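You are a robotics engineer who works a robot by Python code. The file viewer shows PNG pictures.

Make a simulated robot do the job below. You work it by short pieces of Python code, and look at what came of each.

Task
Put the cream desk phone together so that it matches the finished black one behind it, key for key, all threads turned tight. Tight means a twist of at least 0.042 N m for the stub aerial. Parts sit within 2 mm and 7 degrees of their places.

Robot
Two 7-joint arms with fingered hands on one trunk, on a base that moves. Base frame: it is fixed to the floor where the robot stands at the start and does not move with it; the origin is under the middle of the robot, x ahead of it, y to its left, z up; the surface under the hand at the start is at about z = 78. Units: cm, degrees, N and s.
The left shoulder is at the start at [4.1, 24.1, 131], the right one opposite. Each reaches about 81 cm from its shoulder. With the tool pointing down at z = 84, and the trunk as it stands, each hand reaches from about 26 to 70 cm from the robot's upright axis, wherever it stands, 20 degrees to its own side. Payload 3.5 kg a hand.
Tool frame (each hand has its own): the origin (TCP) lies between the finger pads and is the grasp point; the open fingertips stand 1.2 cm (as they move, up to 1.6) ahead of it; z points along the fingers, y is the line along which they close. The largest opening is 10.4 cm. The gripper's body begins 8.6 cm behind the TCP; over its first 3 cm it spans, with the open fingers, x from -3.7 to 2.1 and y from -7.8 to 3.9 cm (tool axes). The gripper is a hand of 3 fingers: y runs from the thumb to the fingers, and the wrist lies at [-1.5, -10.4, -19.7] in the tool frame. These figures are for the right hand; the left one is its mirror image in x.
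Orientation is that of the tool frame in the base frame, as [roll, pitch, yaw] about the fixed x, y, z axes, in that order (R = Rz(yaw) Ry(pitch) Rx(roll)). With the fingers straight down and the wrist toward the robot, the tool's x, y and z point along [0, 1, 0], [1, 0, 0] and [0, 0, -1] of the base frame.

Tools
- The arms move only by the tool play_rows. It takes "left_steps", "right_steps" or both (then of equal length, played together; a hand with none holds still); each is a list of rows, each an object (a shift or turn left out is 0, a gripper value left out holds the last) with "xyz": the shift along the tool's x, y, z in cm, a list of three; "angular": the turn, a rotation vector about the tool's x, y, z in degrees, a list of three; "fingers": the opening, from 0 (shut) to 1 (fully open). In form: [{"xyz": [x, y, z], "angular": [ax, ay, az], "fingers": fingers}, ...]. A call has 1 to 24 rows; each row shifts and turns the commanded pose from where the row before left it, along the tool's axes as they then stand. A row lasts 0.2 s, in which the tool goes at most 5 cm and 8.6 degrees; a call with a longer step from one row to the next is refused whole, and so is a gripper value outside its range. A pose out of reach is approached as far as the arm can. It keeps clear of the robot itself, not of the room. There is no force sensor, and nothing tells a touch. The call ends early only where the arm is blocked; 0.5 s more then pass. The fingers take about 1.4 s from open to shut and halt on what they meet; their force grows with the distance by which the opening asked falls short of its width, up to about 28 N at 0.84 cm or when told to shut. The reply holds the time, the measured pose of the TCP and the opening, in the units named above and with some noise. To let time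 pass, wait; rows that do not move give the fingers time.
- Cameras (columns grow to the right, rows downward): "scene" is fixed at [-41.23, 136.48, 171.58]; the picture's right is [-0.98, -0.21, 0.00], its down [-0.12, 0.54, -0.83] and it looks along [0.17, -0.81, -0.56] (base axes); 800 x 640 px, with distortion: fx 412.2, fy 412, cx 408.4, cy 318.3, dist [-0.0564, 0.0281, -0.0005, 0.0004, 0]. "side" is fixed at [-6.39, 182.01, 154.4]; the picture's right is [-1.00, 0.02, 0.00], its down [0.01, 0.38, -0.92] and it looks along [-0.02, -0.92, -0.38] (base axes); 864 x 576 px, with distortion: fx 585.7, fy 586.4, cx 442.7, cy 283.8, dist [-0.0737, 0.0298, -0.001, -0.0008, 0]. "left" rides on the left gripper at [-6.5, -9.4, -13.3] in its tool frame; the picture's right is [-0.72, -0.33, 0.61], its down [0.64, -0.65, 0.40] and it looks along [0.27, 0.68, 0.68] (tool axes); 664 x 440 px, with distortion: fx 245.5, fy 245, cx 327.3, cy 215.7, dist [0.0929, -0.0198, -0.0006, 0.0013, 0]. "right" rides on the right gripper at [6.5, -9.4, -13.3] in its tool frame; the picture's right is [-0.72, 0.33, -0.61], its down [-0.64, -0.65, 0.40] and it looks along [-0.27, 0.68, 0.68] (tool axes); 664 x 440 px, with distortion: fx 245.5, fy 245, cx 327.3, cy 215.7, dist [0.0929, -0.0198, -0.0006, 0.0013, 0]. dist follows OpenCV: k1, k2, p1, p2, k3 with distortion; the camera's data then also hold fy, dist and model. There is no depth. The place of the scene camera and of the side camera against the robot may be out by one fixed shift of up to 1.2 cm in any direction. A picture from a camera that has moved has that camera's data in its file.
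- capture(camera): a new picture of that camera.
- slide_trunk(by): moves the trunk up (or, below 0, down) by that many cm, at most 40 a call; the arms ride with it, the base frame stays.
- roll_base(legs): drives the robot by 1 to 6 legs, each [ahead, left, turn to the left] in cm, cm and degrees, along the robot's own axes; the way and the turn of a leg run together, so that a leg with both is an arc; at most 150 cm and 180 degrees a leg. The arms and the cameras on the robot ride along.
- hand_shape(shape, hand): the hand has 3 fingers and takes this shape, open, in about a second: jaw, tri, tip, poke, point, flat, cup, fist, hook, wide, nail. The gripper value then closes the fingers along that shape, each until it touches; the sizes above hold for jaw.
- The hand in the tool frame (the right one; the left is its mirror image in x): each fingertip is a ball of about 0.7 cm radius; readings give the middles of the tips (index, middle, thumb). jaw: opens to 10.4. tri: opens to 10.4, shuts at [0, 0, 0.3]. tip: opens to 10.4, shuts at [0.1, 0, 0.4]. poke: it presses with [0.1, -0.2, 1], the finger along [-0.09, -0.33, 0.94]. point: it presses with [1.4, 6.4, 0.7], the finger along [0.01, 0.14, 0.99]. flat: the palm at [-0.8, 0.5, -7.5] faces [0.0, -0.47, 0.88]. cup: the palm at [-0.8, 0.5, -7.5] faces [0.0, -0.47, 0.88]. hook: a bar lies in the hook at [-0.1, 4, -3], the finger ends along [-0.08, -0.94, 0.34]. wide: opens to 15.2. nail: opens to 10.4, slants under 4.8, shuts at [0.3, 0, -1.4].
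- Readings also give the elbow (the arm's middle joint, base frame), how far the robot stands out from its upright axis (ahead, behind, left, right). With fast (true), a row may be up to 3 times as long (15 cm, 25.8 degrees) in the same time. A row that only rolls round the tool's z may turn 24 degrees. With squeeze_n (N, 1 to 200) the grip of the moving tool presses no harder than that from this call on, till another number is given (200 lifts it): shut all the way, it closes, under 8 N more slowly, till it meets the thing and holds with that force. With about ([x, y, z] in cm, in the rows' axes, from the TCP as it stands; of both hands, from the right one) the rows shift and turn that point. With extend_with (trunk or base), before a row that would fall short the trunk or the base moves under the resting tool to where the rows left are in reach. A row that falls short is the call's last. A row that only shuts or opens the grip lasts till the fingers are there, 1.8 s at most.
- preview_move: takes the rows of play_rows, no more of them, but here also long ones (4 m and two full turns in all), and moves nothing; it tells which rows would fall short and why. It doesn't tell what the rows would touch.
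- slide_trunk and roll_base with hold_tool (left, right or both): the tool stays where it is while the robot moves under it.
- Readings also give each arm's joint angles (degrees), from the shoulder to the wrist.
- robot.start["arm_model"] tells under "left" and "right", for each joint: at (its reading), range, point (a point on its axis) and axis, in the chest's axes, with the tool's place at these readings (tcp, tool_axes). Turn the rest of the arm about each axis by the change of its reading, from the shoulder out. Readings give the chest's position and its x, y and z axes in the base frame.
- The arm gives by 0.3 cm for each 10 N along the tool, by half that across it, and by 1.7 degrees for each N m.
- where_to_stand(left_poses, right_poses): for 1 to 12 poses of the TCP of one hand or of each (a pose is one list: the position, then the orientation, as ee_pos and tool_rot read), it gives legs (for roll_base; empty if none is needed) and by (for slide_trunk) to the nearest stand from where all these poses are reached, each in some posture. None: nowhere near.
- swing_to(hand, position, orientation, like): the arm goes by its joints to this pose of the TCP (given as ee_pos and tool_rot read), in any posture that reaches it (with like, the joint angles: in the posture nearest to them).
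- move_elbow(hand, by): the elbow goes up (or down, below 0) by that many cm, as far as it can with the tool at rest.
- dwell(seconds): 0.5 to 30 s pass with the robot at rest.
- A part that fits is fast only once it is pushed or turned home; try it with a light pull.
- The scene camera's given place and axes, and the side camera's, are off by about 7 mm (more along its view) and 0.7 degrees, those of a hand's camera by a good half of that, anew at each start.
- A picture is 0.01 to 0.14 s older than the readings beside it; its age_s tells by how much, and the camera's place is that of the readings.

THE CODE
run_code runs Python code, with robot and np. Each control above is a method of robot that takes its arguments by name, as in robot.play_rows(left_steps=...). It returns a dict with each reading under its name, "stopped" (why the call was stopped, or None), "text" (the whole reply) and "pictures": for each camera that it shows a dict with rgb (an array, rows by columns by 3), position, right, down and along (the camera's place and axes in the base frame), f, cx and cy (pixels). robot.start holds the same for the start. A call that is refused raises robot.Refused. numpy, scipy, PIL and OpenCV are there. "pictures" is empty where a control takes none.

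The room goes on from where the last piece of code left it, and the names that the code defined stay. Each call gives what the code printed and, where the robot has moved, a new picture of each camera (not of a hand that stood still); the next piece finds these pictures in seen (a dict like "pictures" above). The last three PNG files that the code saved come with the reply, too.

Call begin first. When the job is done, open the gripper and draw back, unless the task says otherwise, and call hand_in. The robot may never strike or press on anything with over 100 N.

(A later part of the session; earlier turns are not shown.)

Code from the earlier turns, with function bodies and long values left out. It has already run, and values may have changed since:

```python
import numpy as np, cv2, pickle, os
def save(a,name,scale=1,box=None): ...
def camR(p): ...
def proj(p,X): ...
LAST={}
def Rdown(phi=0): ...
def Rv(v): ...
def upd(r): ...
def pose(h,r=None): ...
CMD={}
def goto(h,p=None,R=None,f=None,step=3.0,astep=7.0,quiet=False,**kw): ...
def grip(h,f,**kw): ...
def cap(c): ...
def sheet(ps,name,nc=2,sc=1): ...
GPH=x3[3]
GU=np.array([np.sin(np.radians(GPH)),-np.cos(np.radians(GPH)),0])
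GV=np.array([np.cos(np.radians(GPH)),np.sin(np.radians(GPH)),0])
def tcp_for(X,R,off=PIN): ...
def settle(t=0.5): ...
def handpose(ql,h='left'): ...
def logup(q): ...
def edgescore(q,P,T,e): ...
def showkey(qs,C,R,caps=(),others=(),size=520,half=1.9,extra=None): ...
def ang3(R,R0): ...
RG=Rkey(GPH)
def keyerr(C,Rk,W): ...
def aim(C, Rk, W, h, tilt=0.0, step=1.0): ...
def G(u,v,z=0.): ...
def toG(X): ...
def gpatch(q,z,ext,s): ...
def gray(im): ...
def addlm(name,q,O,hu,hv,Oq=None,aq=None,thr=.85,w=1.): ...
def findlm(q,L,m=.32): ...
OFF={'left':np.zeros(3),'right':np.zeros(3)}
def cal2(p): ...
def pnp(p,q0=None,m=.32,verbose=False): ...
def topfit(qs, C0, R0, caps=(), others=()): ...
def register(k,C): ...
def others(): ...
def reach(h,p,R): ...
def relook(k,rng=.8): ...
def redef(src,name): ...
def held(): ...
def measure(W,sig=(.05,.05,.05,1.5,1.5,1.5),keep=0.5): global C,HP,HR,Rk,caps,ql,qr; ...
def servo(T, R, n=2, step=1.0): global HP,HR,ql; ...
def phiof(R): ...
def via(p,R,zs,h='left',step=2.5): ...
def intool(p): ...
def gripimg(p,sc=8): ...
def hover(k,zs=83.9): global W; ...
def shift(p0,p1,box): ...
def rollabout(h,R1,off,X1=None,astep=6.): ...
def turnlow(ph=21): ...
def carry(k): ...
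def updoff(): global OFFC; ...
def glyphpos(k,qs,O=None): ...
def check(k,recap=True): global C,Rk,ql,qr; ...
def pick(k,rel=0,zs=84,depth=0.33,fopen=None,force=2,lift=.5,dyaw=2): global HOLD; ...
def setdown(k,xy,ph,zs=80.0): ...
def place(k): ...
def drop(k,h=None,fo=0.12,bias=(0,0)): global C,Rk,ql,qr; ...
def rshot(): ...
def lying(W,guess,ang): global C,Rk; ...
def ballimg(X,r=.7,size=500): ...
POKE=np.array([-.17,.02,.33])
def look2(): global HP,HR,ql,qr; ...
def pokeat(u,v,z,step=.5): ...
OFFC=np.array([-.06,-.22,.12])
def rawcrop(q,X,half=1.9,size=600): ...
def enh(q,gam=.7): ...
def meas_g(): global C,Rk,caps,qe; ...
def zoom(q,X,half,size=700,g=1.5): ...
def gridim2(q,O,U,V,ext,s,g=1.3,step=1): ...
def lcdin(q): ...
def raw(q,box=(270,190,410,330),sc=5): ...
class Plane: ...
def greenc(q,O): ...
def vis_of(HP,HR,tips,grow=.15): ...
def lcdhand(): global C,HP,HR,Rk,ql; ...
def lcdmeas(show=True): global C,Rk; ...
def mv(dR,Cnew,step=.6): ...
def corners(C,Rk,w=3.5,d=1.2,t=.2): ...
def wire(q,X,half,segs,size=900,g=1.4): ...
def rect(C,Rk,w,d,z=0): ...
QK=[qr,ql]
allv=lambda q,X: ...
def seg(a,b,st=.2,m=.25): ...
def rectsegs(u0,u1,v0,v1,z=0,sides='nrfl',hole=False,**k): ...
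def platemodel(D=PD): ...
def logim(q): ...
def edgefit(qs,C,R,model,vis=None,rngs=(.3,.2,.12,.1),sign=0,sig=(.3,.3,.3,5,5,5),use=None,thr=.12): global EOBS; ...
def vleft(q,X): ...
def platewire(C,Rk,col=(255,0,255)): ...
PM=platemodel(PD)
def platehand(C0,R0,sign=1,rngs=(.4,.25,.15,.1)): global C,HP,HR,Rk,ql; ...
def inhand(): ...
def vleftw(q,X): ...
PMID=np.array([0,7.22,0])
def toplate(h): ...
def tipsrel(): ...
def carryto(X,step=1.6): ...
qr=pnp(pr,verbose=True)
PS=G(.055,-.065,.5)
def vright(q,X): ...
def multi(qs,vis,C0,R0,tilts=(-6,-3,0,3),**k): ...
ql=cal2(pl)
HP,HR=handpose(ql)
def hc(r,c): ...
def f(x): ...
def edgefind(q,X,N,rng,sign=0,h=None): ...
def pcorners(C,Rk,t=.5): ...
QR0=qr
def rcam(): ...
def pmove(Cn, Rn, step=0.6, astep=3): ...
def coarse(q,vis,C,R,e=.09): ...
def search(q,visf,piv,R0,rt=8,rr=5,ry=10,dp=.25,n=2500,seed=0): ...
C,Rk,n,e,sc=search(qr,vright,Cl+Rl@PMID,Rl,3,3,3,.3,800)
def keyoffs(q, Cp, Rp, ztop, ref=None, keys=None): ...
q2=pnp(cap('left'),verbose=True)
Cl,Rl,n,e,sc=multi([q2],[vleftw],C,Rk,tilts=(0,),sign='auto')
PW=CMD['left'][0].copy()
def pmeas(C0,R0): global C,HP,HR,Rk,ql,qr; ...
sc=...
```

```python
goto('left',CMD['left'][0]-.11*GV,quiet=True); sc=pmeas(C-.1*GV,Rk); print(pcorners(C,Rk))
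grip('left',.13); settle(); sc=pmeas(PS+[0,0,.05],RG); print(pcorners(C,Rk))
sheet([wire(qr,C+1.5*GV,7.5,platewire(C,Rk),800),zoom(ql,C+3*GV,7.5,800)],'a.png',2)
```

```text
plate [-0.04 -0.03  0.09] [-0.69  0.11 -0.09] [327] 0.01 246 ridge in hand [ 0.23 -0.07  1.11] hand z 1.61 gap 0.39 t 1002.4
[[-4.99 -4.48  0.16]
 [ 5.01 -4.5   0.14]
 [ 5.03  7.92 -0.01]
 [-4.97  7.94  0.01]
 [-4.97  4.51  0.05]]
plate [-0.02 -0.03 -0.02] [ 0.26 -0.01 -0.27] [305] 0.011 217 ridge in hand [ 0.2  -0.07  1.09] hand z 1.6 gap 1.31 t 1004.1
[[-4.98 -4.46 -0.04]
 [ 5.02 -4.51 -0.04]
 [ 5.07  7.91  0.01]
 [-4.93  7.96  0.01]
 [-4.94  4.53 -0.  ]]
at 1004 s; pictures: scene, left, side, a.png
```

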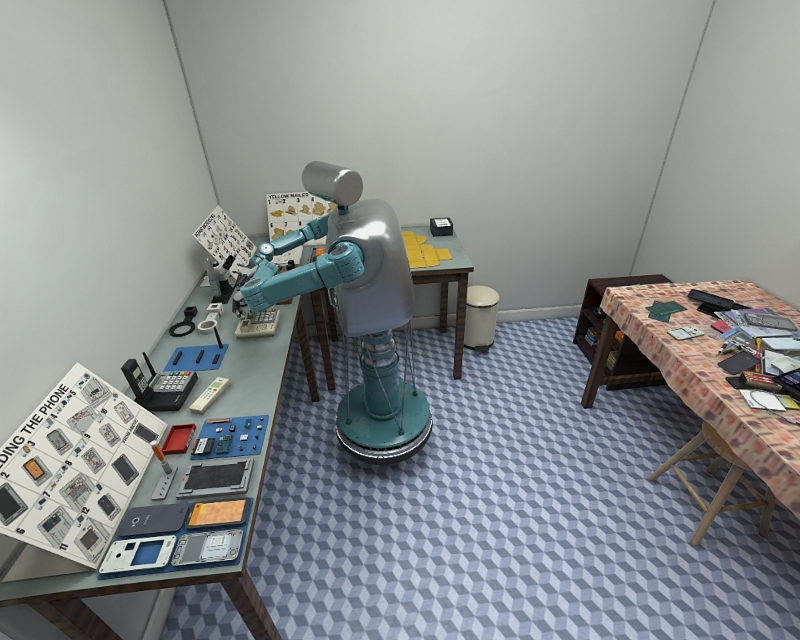

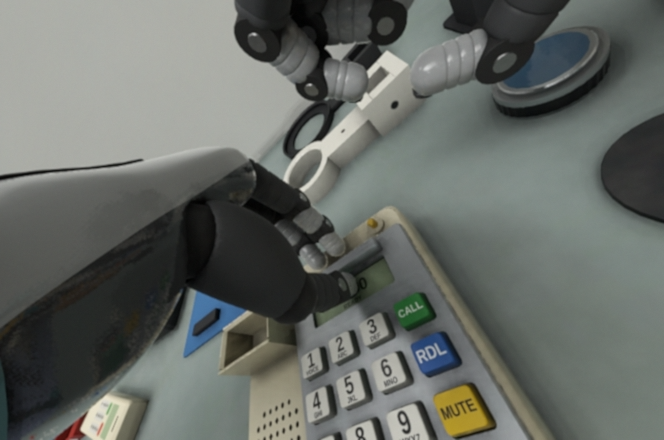

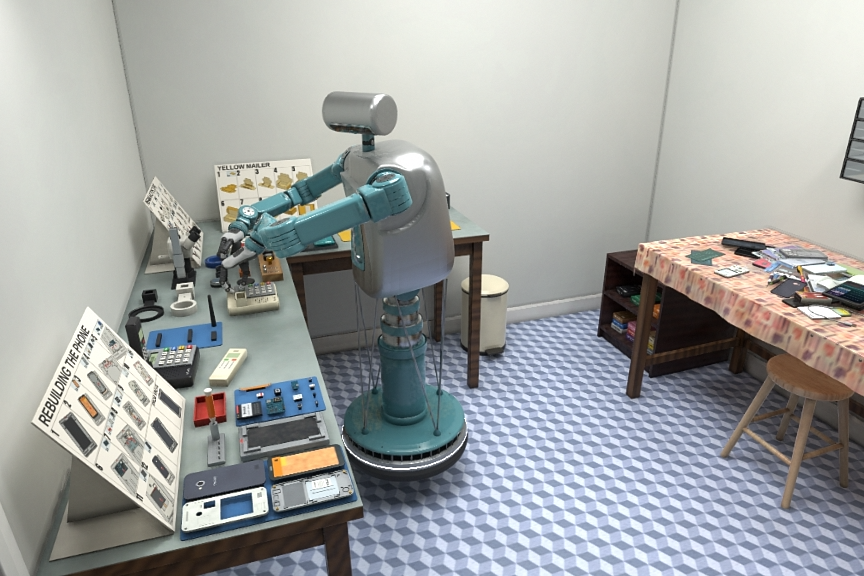

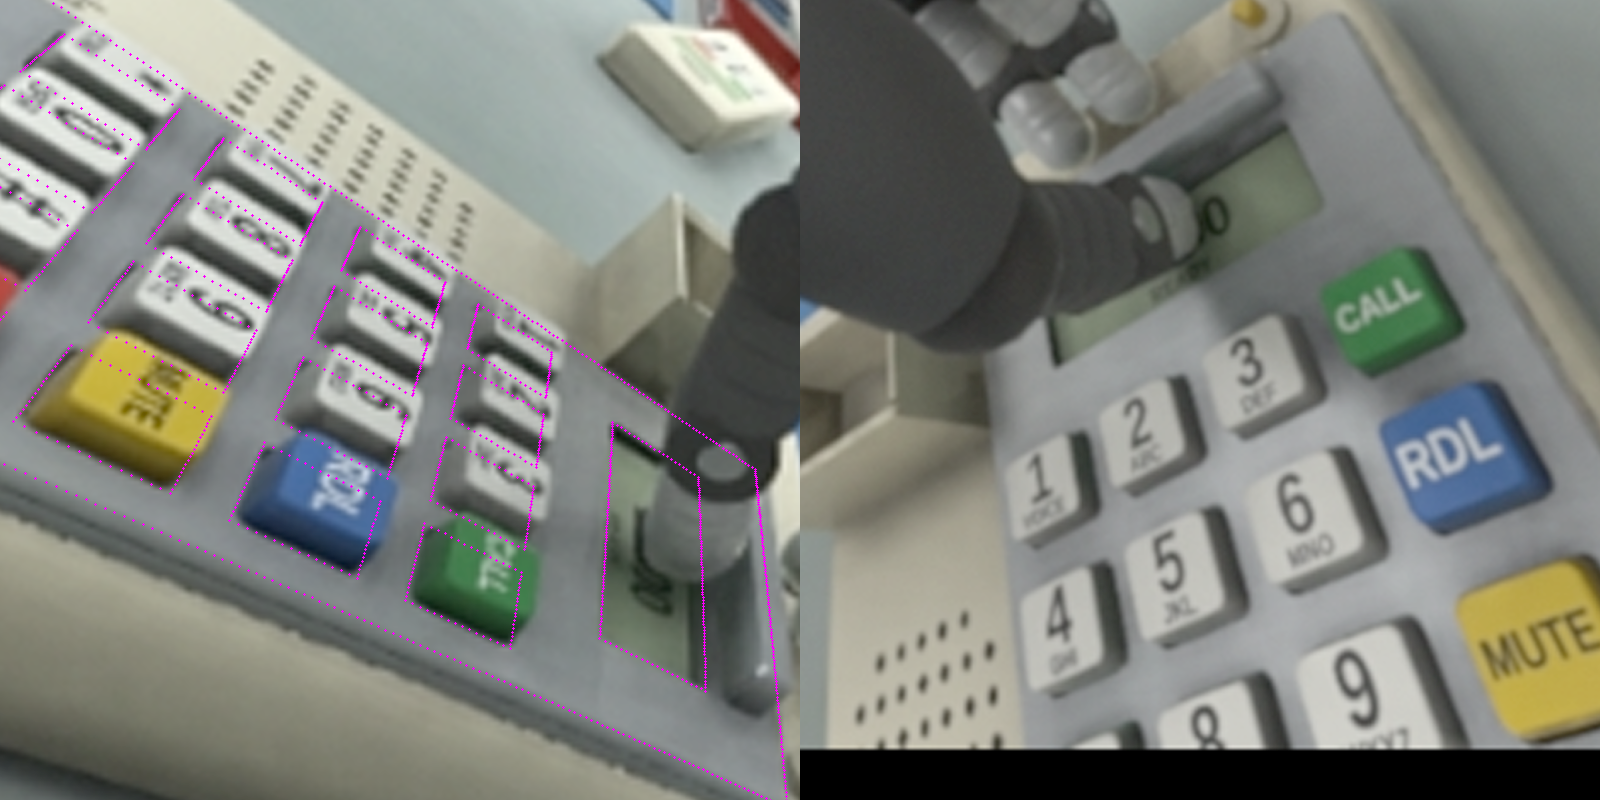

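```python
goto('left',CMD['left'][0]+[0,0,2.5],step=.6,quiet=True)
goto('left',G(-2,3,7),Rdown(GPH),step=1.5,quiet=True)
r=robot.hand_shape(shape='poke',hand='left'); upd(r); settle(); settle()
print(LAST['left_fingertips'],LAST['left_finger_gap'],POKE)
look2(); print(HP-CMD['left'][0],ang3(HR,CMD['left'][1]),OFF)
def seatfit(qs,vis):
    C,Rk,n,e=edgefit(qs,PS,RG,PM,vis=vis,sign='auto',use=['ol','or','on','wn','wl','wr'],rngs=(.2,.12,.1)); print('plate',((C-PS)@RG).round(3),ang3(Rk,RG).round(2),n,e); return C,Rk
C,Rk=seatfit([qr,ql],[vright,lambda q,X: proj(q,X)[:,0]>345])
sheet([wire(qr,C+1.5*GV,8,platewire(C,Rk)[-2:],800),wire(ql,C+1.5*GV,8,platewire(C,Rk)[-2:],800)],'a.png',2)
```

```text
[[-0.2, 0.07, 0.28], [0.88, -0.4, -4.74], [-0.57, -0.32, -4.07]] 0.01 [-0.17  0.02  0.33]
[-0.074 -0.153  0.054] [0.145 0.129 0.306] {'left': array([-0.05, -0.13,  0.07]), 'right': array([ 0.163, -0.147, -0.061])}
plate [0.125 0.032 0.064] [-0.19 -0.37  0.6 ] [166, 177] 0.011
at 1010 s; pictures: scene, left, side, a.png
```

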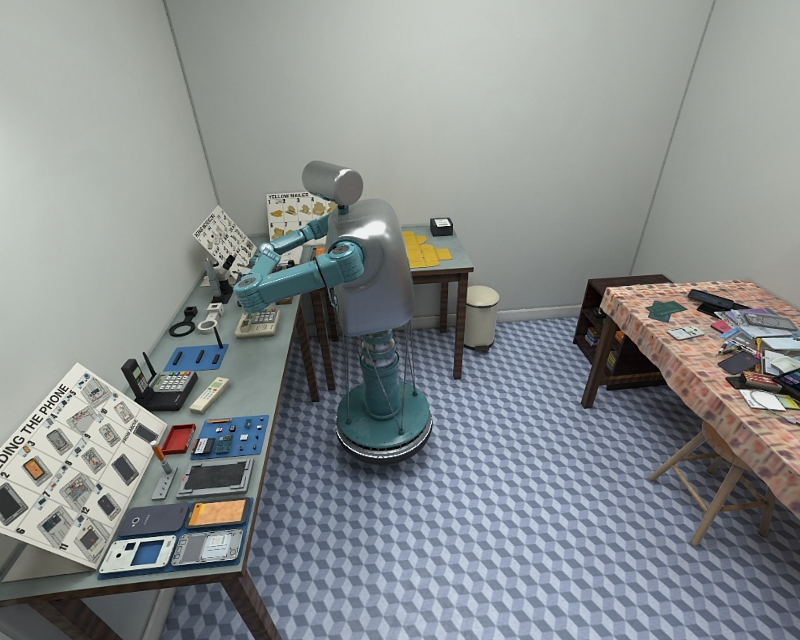

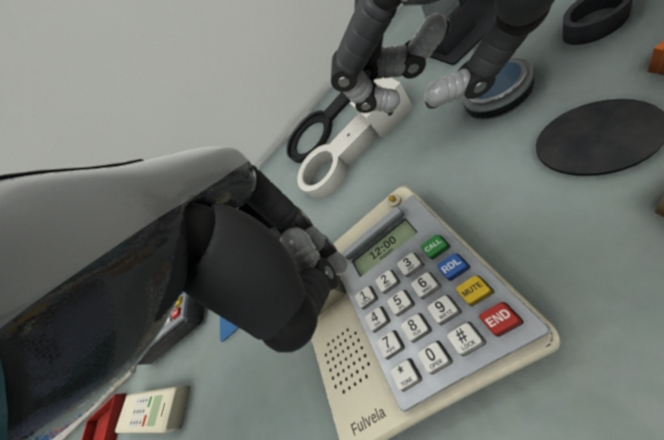

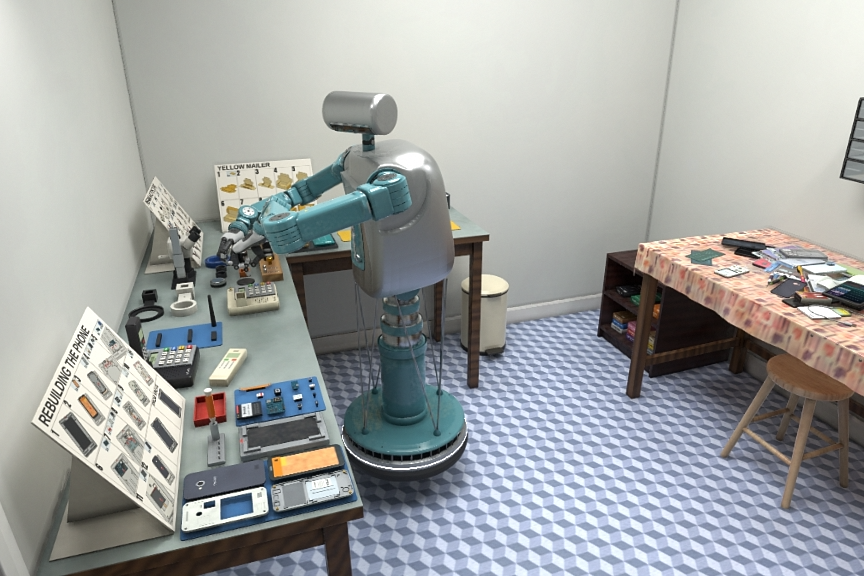

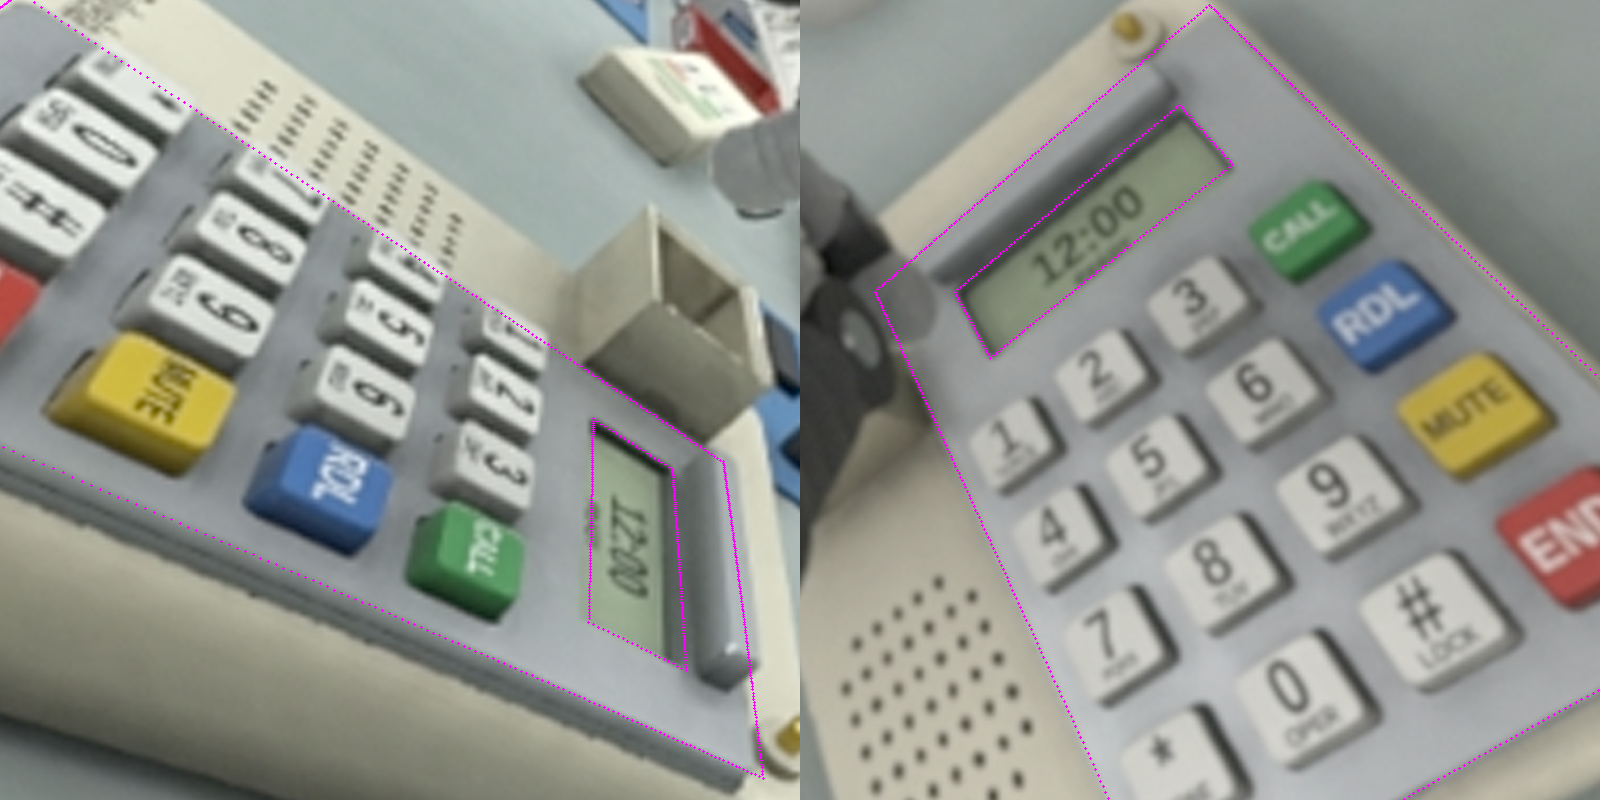

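```python
updoff()
def press(u,v,ztop,over=.45):
    ims=[pokeat(u,v,ztop+1.9,step=1.5)]
    ims.append(pokeat(u,v,ztop+.85,step=.5))
    P0=CMD['left'][0].copy(); z0=toG(HP+HR@POKE)[2]
    goto('left',P0+[0,0,-(z0-ztop-.66+over)],step=.2,quiet=True); look2()
    print(' pressed: cmd ball z',round(ztop+.66-over,2),'hand says',toG(HP+HR@POKE).round(2),'tip',LAST['left_fingertips'][0],'read-cmd',(pose('left')[0]-CMD['left'][0]).round(2))
    ims.append(ballimg(HP+HR@POKE))
    goto('left',P0+[0,0,1.6],step=.6,quiet=True); look2()
    return ims
ims=press(.055,4.25,.5)
print([type(i) for i in ims])
sheet([j for i in ims[1:] for j in (i if isinstance(i,list) else [i])],'a.png',2)
```

```text
OFFC [-0.074 -0.153  0.054] OFF [-0.047 -0.057  0.017] [30.36, 37.88, 108.95]
ball [0.028 4.192 2.42 ] [-0.2, 0.07, 0.28] 19
ball [0.121 4.23  1.349] [-0.2, 0.07, 0.28] 16
 pressed: cmd ball z 0.71 hand says [0.02 4.37 1.04] tip [-0.23, 0.04, 0.27] read-cmd [-0.16 -0.16  0.35]
[<class 'list'>, <class 'list'>, <class 'list'>]
at 1017 s; pictures: scene, left, side, a.png
```

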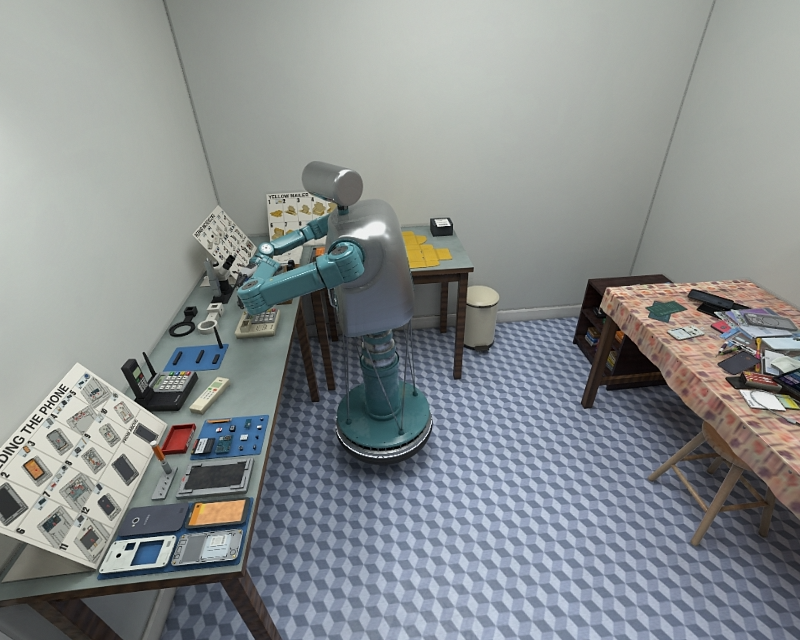

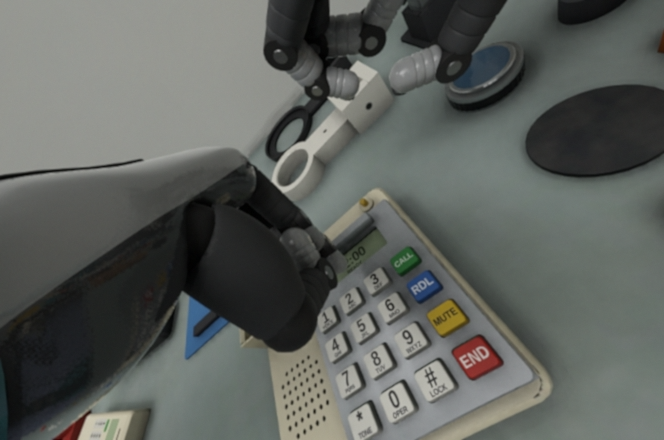

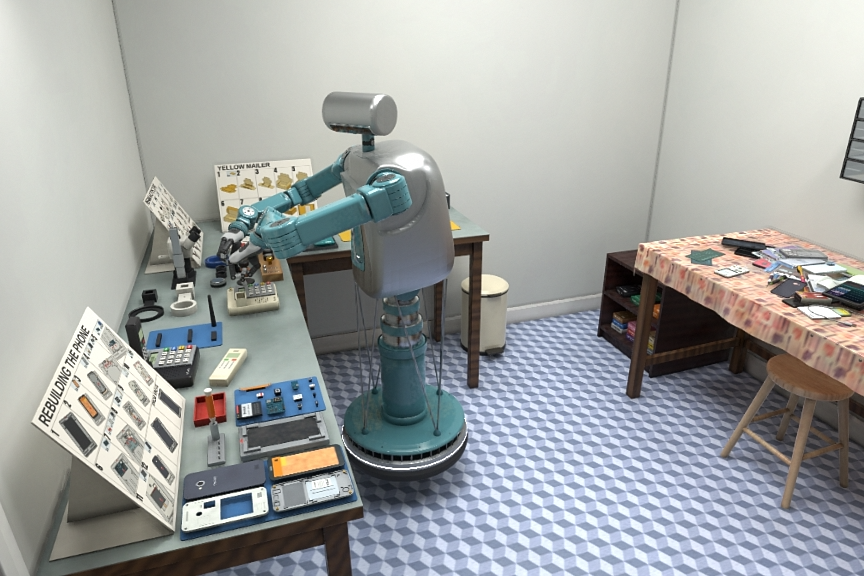

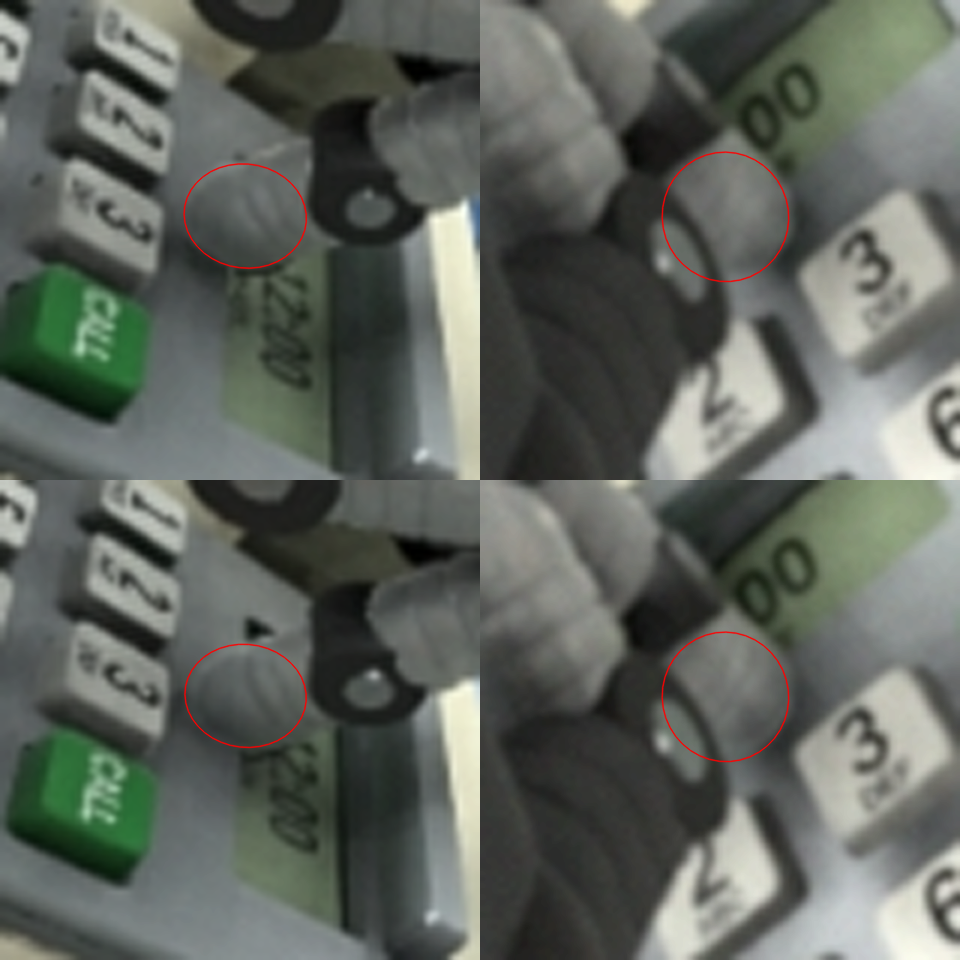

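```python
goto('left',CMD['left'][0]+[0,0,.8],quiet=True); look2()
i1=press(.055,7.12,1.3,over=.6)
goto('left',CMD['left'][0]+[0,0,.3]-11.4*GV,step=2,quiet=True); look2()
i2=press(.055,-4.27,.5,over=.55)
sheet(i1[2]+i2[2],'a.png',2)
```

```text
ball [0.1   7.04  3.271] [-0.23, 0.04, 0.27] 11
ball [0.073 7.206 2.146] [-0.23, 0.04, 0.27] 11
 pressed: cmd ball z 1.36 hand says [0.07 7.38 1.91] tip [-0.23, -0.15, 0.28] read-cmd [ 0.11 -0.34  0.7 ]
ball [ 0.082 -4.325  2.329] [-0.28, -0.13, 0.39] 8
ball [ 0.063 -4.256  1.349] [-0.28, -0.13, 0.39] 7
few landmarks left []
 pressed: cmd ball z 0.61 hand says [ 0.07 -4.22  0.76] tip [-0.23, -0.1, 0.3] read-cmd [-0.11 -0.26  0.67]
at 1032 s; pictures: scene, left, side, a.png
```

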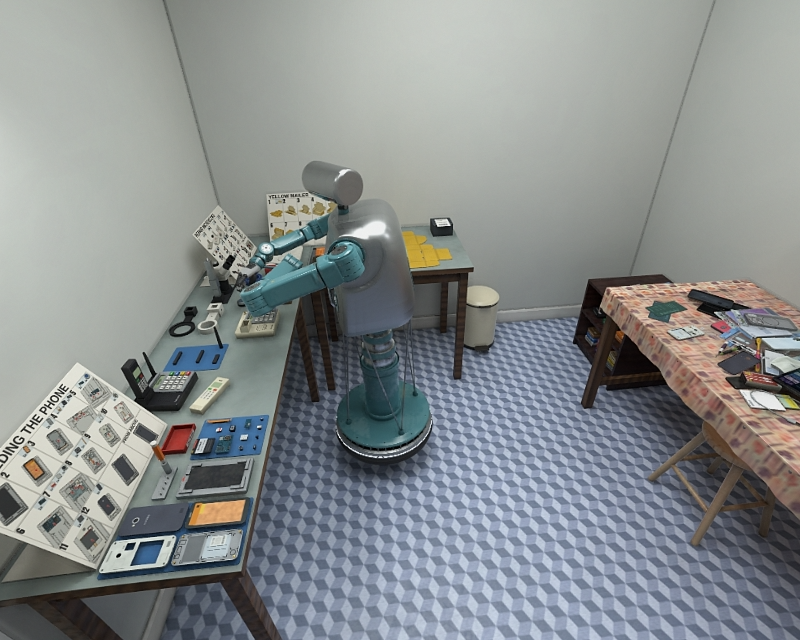

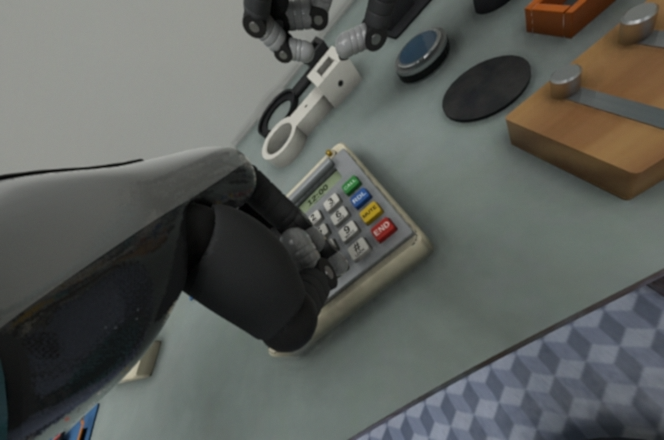

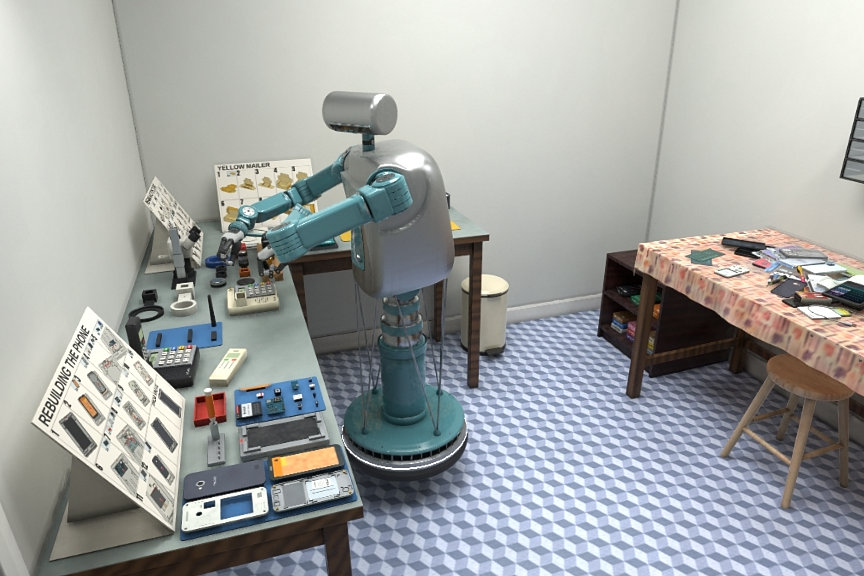

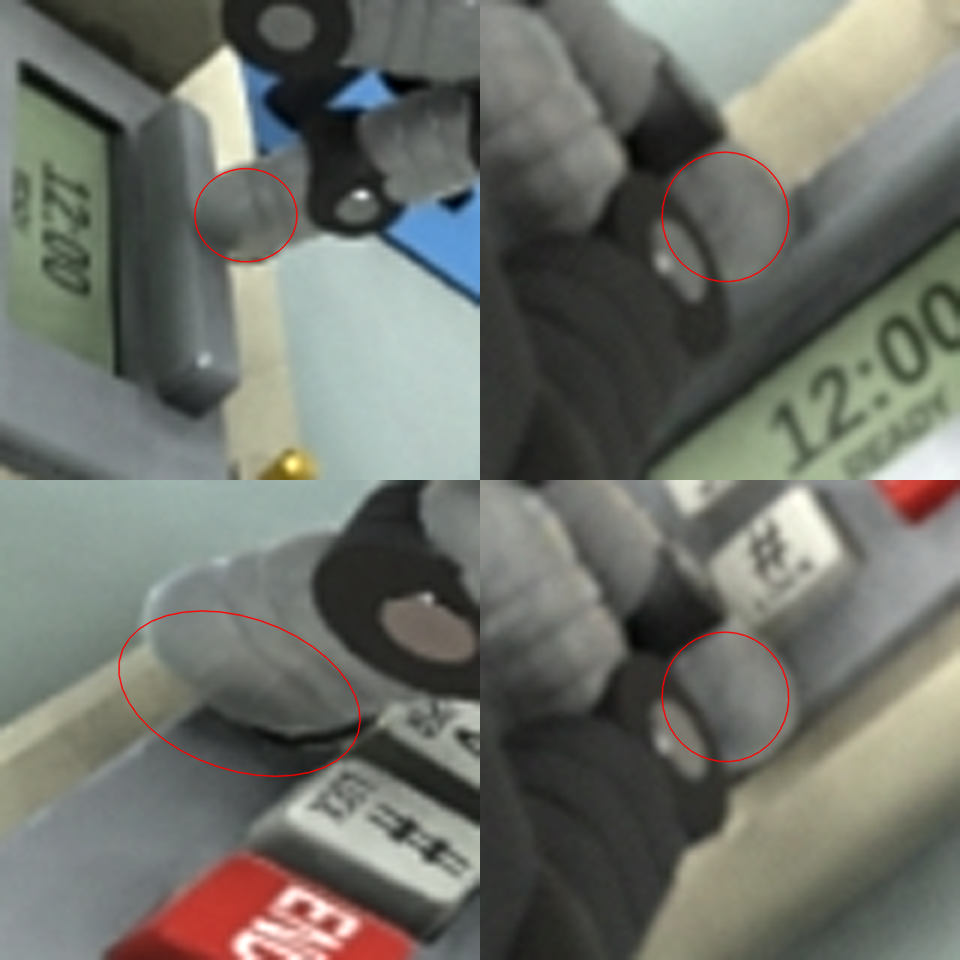

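```python
goto('left',G(-1,3,6.5),Rdown(GPH),step=2,quiet=True)
r=robot.hand_shape(shape='jaw',hand='left'); upd(r); settle(); grip('left',.14); settle()
RP=Rv(6*GU)@Rdown(GPH); HB=PS+RG@PMID
goto('left',tcp_for(HB+[0,0,1.6],RP,np.array([.15,0,.96]))-OFFC,RP,step=1.5,quiet=True); look2()
print([toG(HP+HR@t).round(2) for t in np.array(LAST['left_fingertips'])],ql['nlm'])
goto('left',CMD['left'][0]+HB+[0,0,.06]-(HP+HR@[.15,0,.96]),step=.5,quiet=True); look2()
print([toG(HP+HR@t).round(2) for t in np.array(LAST['left_fingertips'])],ql['nlm'])
A0=qr
grip('left',0.,squeeze_n=5); settle(); A1=cap('right'); print(LAST['left_finger_gap'])
goto('left',CMD['left'][0]+[0,0,.25],step=.12,quiet=True); settle(); A2=cap('right'); print(LAST['left_finger_gap'],LAST['left_fingertips'])
goto('left',CMD['left'][0]+[0,0,-.25],step=.12,quiet=True); settle(); A3=cap('right')
def shifts(a,b,boxes):
    a=gray(a['rgb']).astype(np.float32); b=gray(b['rgb']).astype(np.float32); out=[]
    for x0,y0,x1,y1 in boxes: out.append(np.round(cv2.phaseCorrelate(a[y0:y1,x0:x1].copy(),b[y0:y1,x0:x1].copy(),cv2.createHanningWindow((x1-x0,y1-y0),cv2.CV_32F))[0],2))
    return out
BX=[(200,215,236,255),(215,255,255,300),(275,250,325,310)]
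for a in (A1,A2,A3): print('plate / base corner / ring',shifts(A0,a,BX))
sheet([cv2.resize(a['rgb'][170:300,140:280],None,fx=5,fy=5,interpolation=cv2.INTER_CUBIC) for a in (A0,A1,A2,A3)],'a.png',2)
```

```text
[array([0.92, 8.41, 2.89]), array([-0.8 ,  8.41,  2.92]), array([0.18, 5.44, 2.73])] 11
[array([0.84, 8.53, 1.35]), array([-0.88,  8.53,  1.39]), array([0.09, 5.56, 1.19])] 10
0.49
0.45 [[-0.53, 0.89, 0.41], [1.14, 0.98, 0.36], [0.07, -1.0, 0.35]]
plate / base corner / ring [array([-0.1 ,  0.05]), array([-0.18,  0.62]), array([-0.03, -0.02])]
plate / base corner / ring [array([-0.35,  0.13]), array([-0.3 ,  0.41]), array([-0.05, -0.03])]
plate / base corner / ring [array([-0.01, -0.03]), array([-0.2 ,  0.48]), array([ 0.01, -0.01])]
at 1045 s; pictures: scene, left, side, a.png
```

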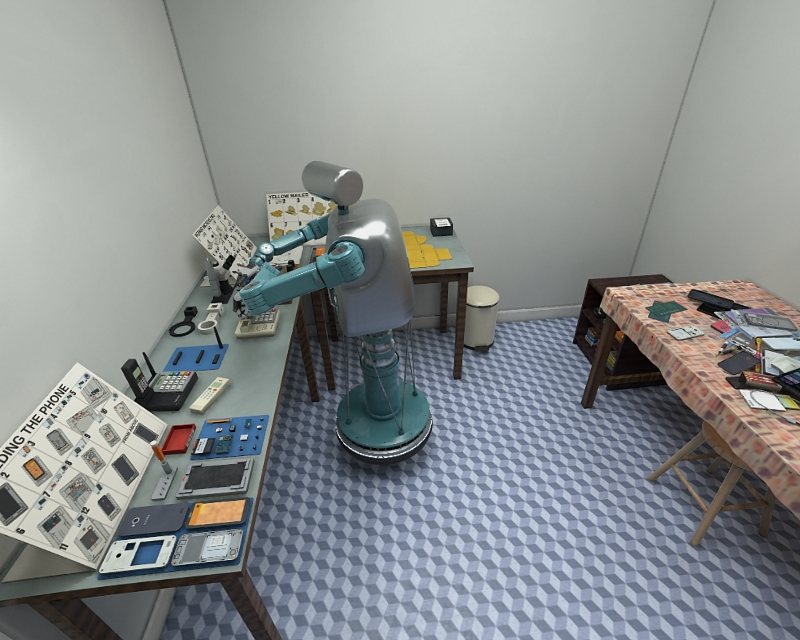

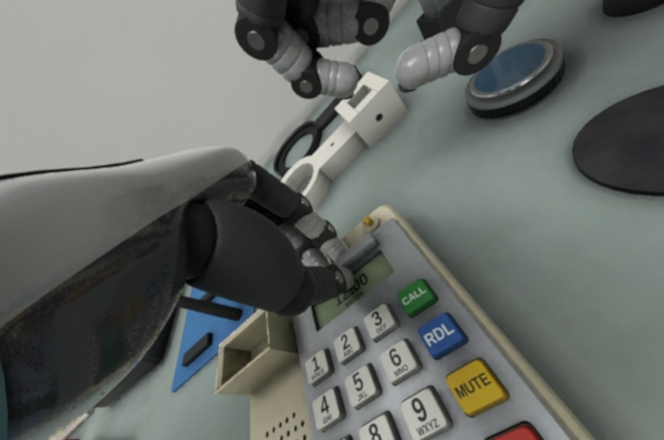

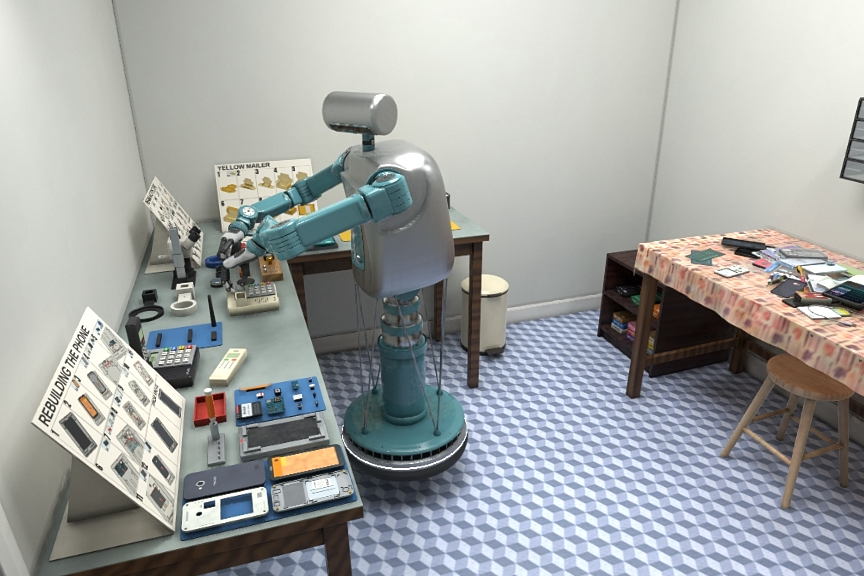

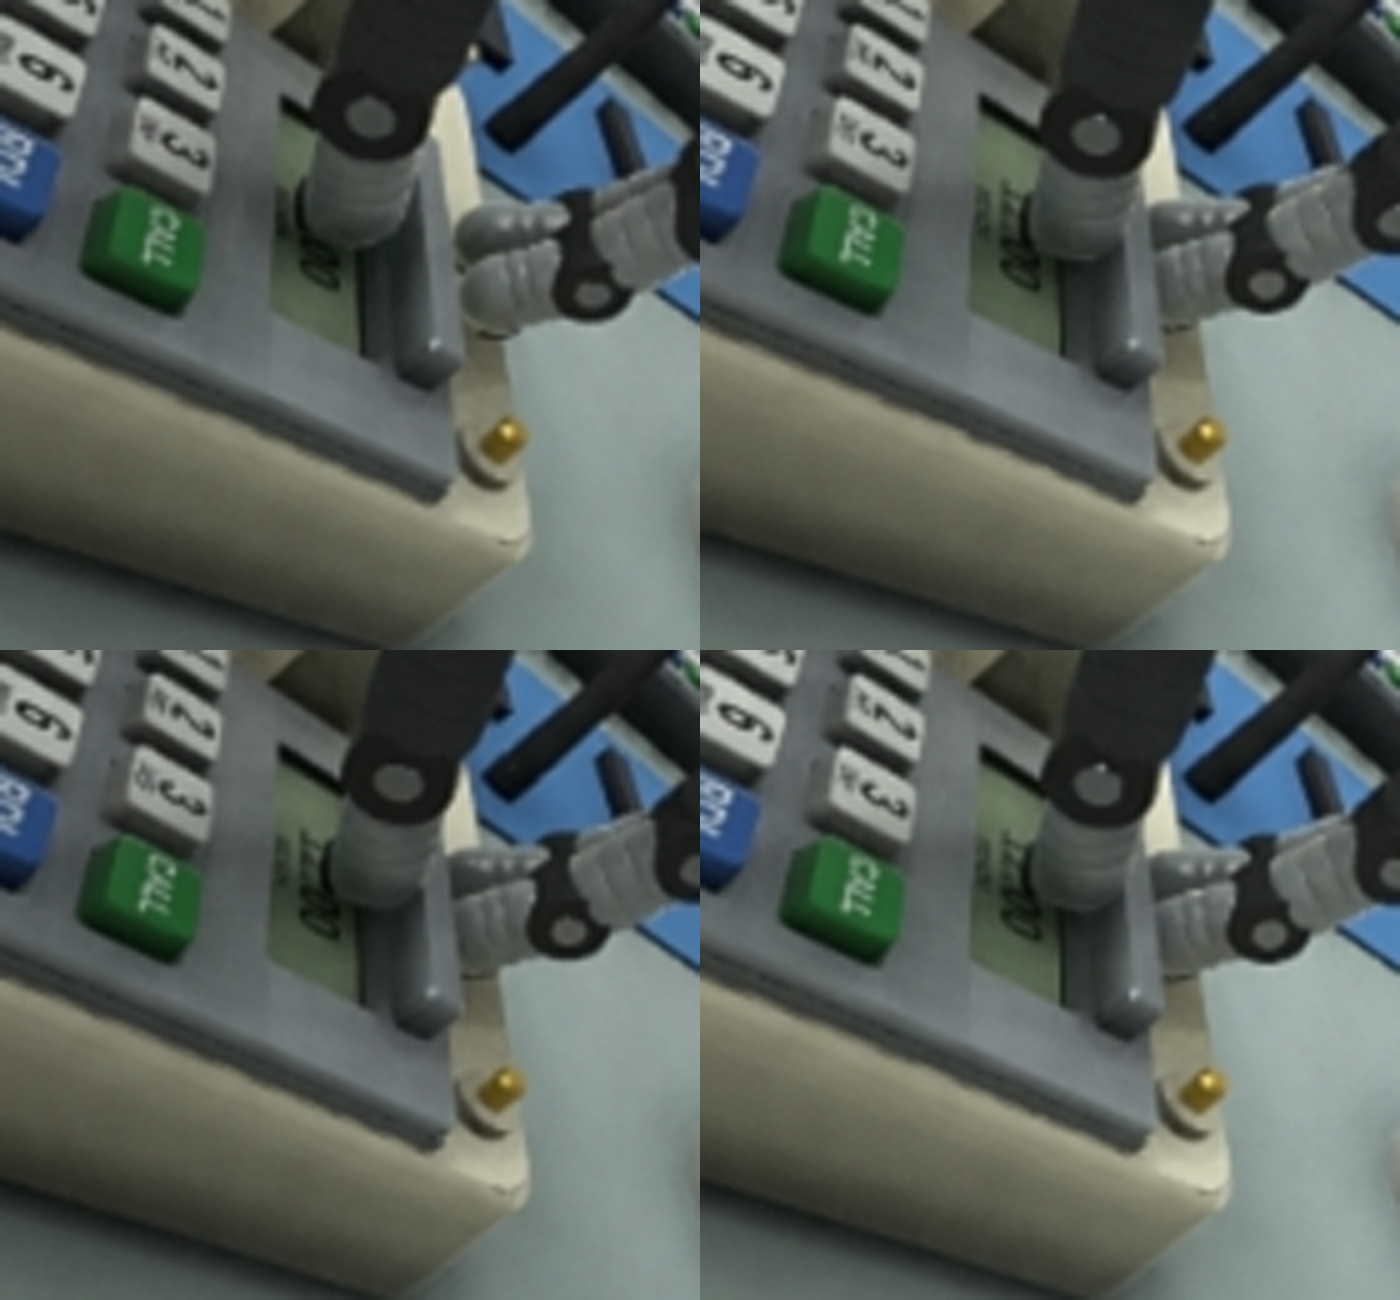

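```python
A0=cap('right'); z0=pose('left')[0][2]
goto('left',CMD['left'][0]+[0,0,.35],step=.12,quiet=True); settle(); A1=cap('right'); print(pose('left')[0][2]-z0,LAST['left_finger_gap'],LAST['left_fingertips'])
goto('left',CMD['left'][0]+[0,0,.2],step=.12,quiet=True); settle(); A2=cap('right'); print(pose('left')[0][2]-z0,LAST['left_finger_gap'],LAST['left_fingertips'])
for a in (A1,A2): print('plate / base corner / ring',shifts(A0,a,BX))
sheet([cv2.resize(a['rgb'][170:310,140:280],None,fx=4,fy=4,interpolation=cv2.INTER_CUBIC) for a in (A0,A1,A2)],'a.png',3)
```

```text
0.12999999999999545 0.4 [[-0.53, 0.89, 0.41], [1.14, 0.98, 0.36], [-0.03, -1.08, 0.27]]
0.28000000000000114 0.42 [[-0.53, 0.89, 0.41], [0.98, 0.88, 0.35], [-0.03, -1.08, 0.27]]
plate / base corner / ring [array([-0.21, -0.09]), array([-0.23,  0.36]), array([-0.05, -0.02])]
plate / base corner / ring [array([ 0.71, -1.6 ]), array([ 1.03, -1.17]), array([0.01, 0.01])]
at 1048 s; pictures: scene, side, a.png
```

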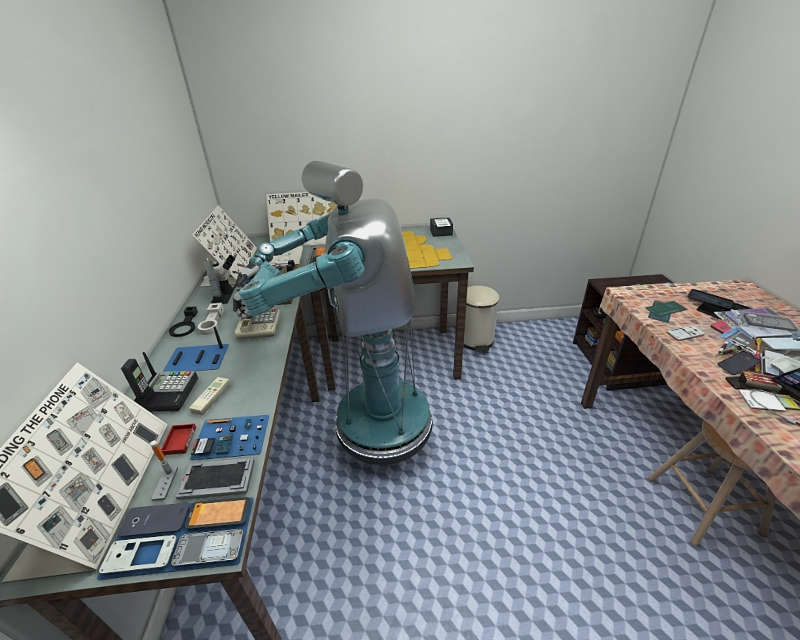

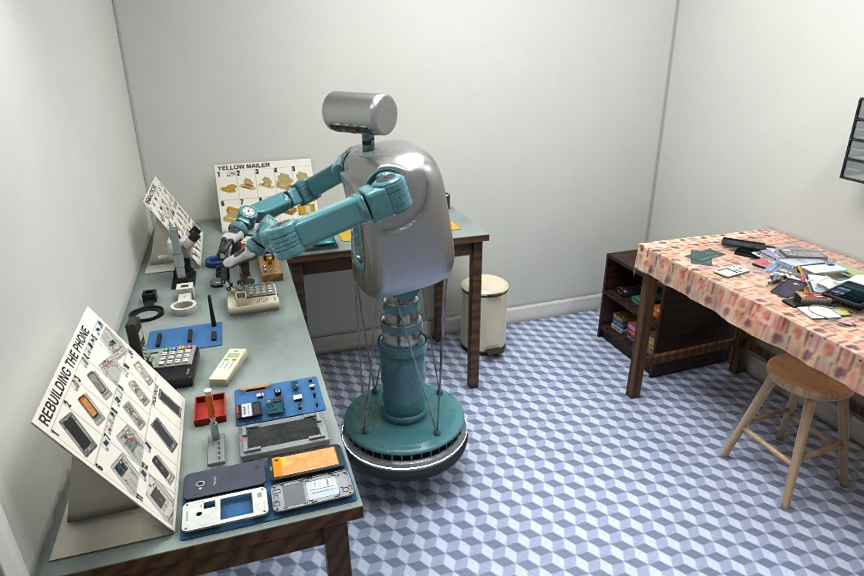

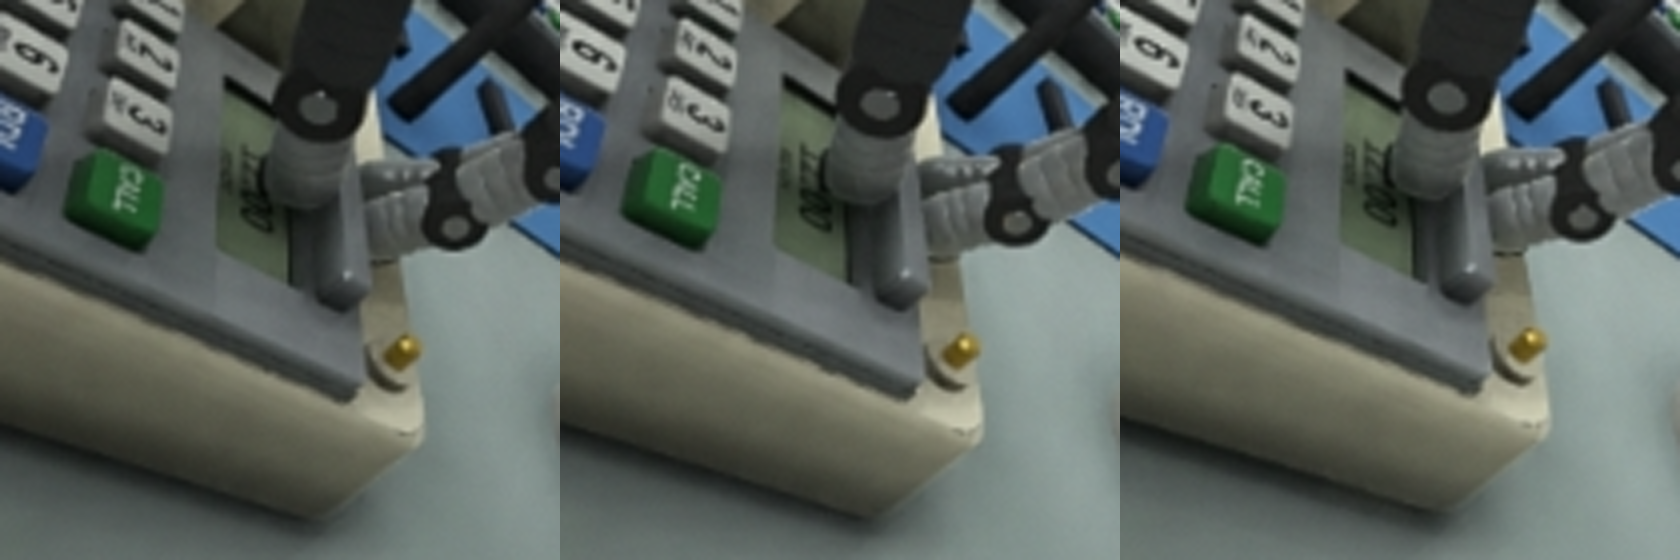

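```python
goto('left',CMD['left'][0]+[0,0,-.5],step=.1,quiet=True); settle()
grip('left',.14); settle(); A3=cap('right'); print(shifts(A0,A3,BX))
goto('left',CMD['left'][0]+[0,0,2.5],step=.6,quiet=True)
goto('left',G(-3,4,7),Rdown(GPH),step=1.5,quiet=True); settle()
qr=pnp(cap('right'),verbose=True); ql=pnp(cap('left'),verbose=True); HP,HR=handpose(ql)
print(qr['position']-QR0['position'],ang3(camR(qr),camR(QR0)))
# stud
sheet([gridim2(q,G(3.55,8.9,z),GU,GV,(-2,2,-2,2),130,step=.5) for z in (.25,1.1) for q in (ql,qr,QK[1])],'a.png',3)
```

```text
[array([ 0.14, -0.16]), array([0.39, 0.18]), array([ 0., -0.])]
right [-0.074  0.055 -0.026 -0.015  0.064  0.04 ] {'F': 0.11, 'd3': 0.05, 'd5': 0.08, 'k*': 0.49, 'k5': 0.06, 'k7': 0.25, 'k1': 0.4, 'k2': 0.15, 'k4': 0.49, 'k8': 0.38, 'k0': 0.27, 'k6': 0.12, 'k9': 0.12, 'k#': 0.56, 'k3': 0.42, 'kEND': 0.32, 'kRDL': 0.23, 'kMUTE': 0.14, 'kCALL': 0.26}
left [-0.089 -0.068 -0.064  0.077  0.234  0.132] {'d1': 0.09, 'd2': 0.11, 'd3': 0.07, 'd4': 0.03, 'd5': 0.05, 'k*': 0.65, 'k5': 0.02, 'k7': 0.38, 'k1': 0.43, 'k2': 0.15, 'k4': 0.49, 'k8': 0.52, 'k0': 0.26, 'k6': 0.25, 'k9': 0.07, 'k#': 0.79, 'k3': 0.42, 'kEND': 0.19, 'kRDL': 0.39, 'kMUTE': 0.23, 'kCALL': 0.44}
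[-0.048  0.023 -0.015] [-0.084  0.071  0.036]
at 1054 s; pictures: scene, left, side, a.png
```

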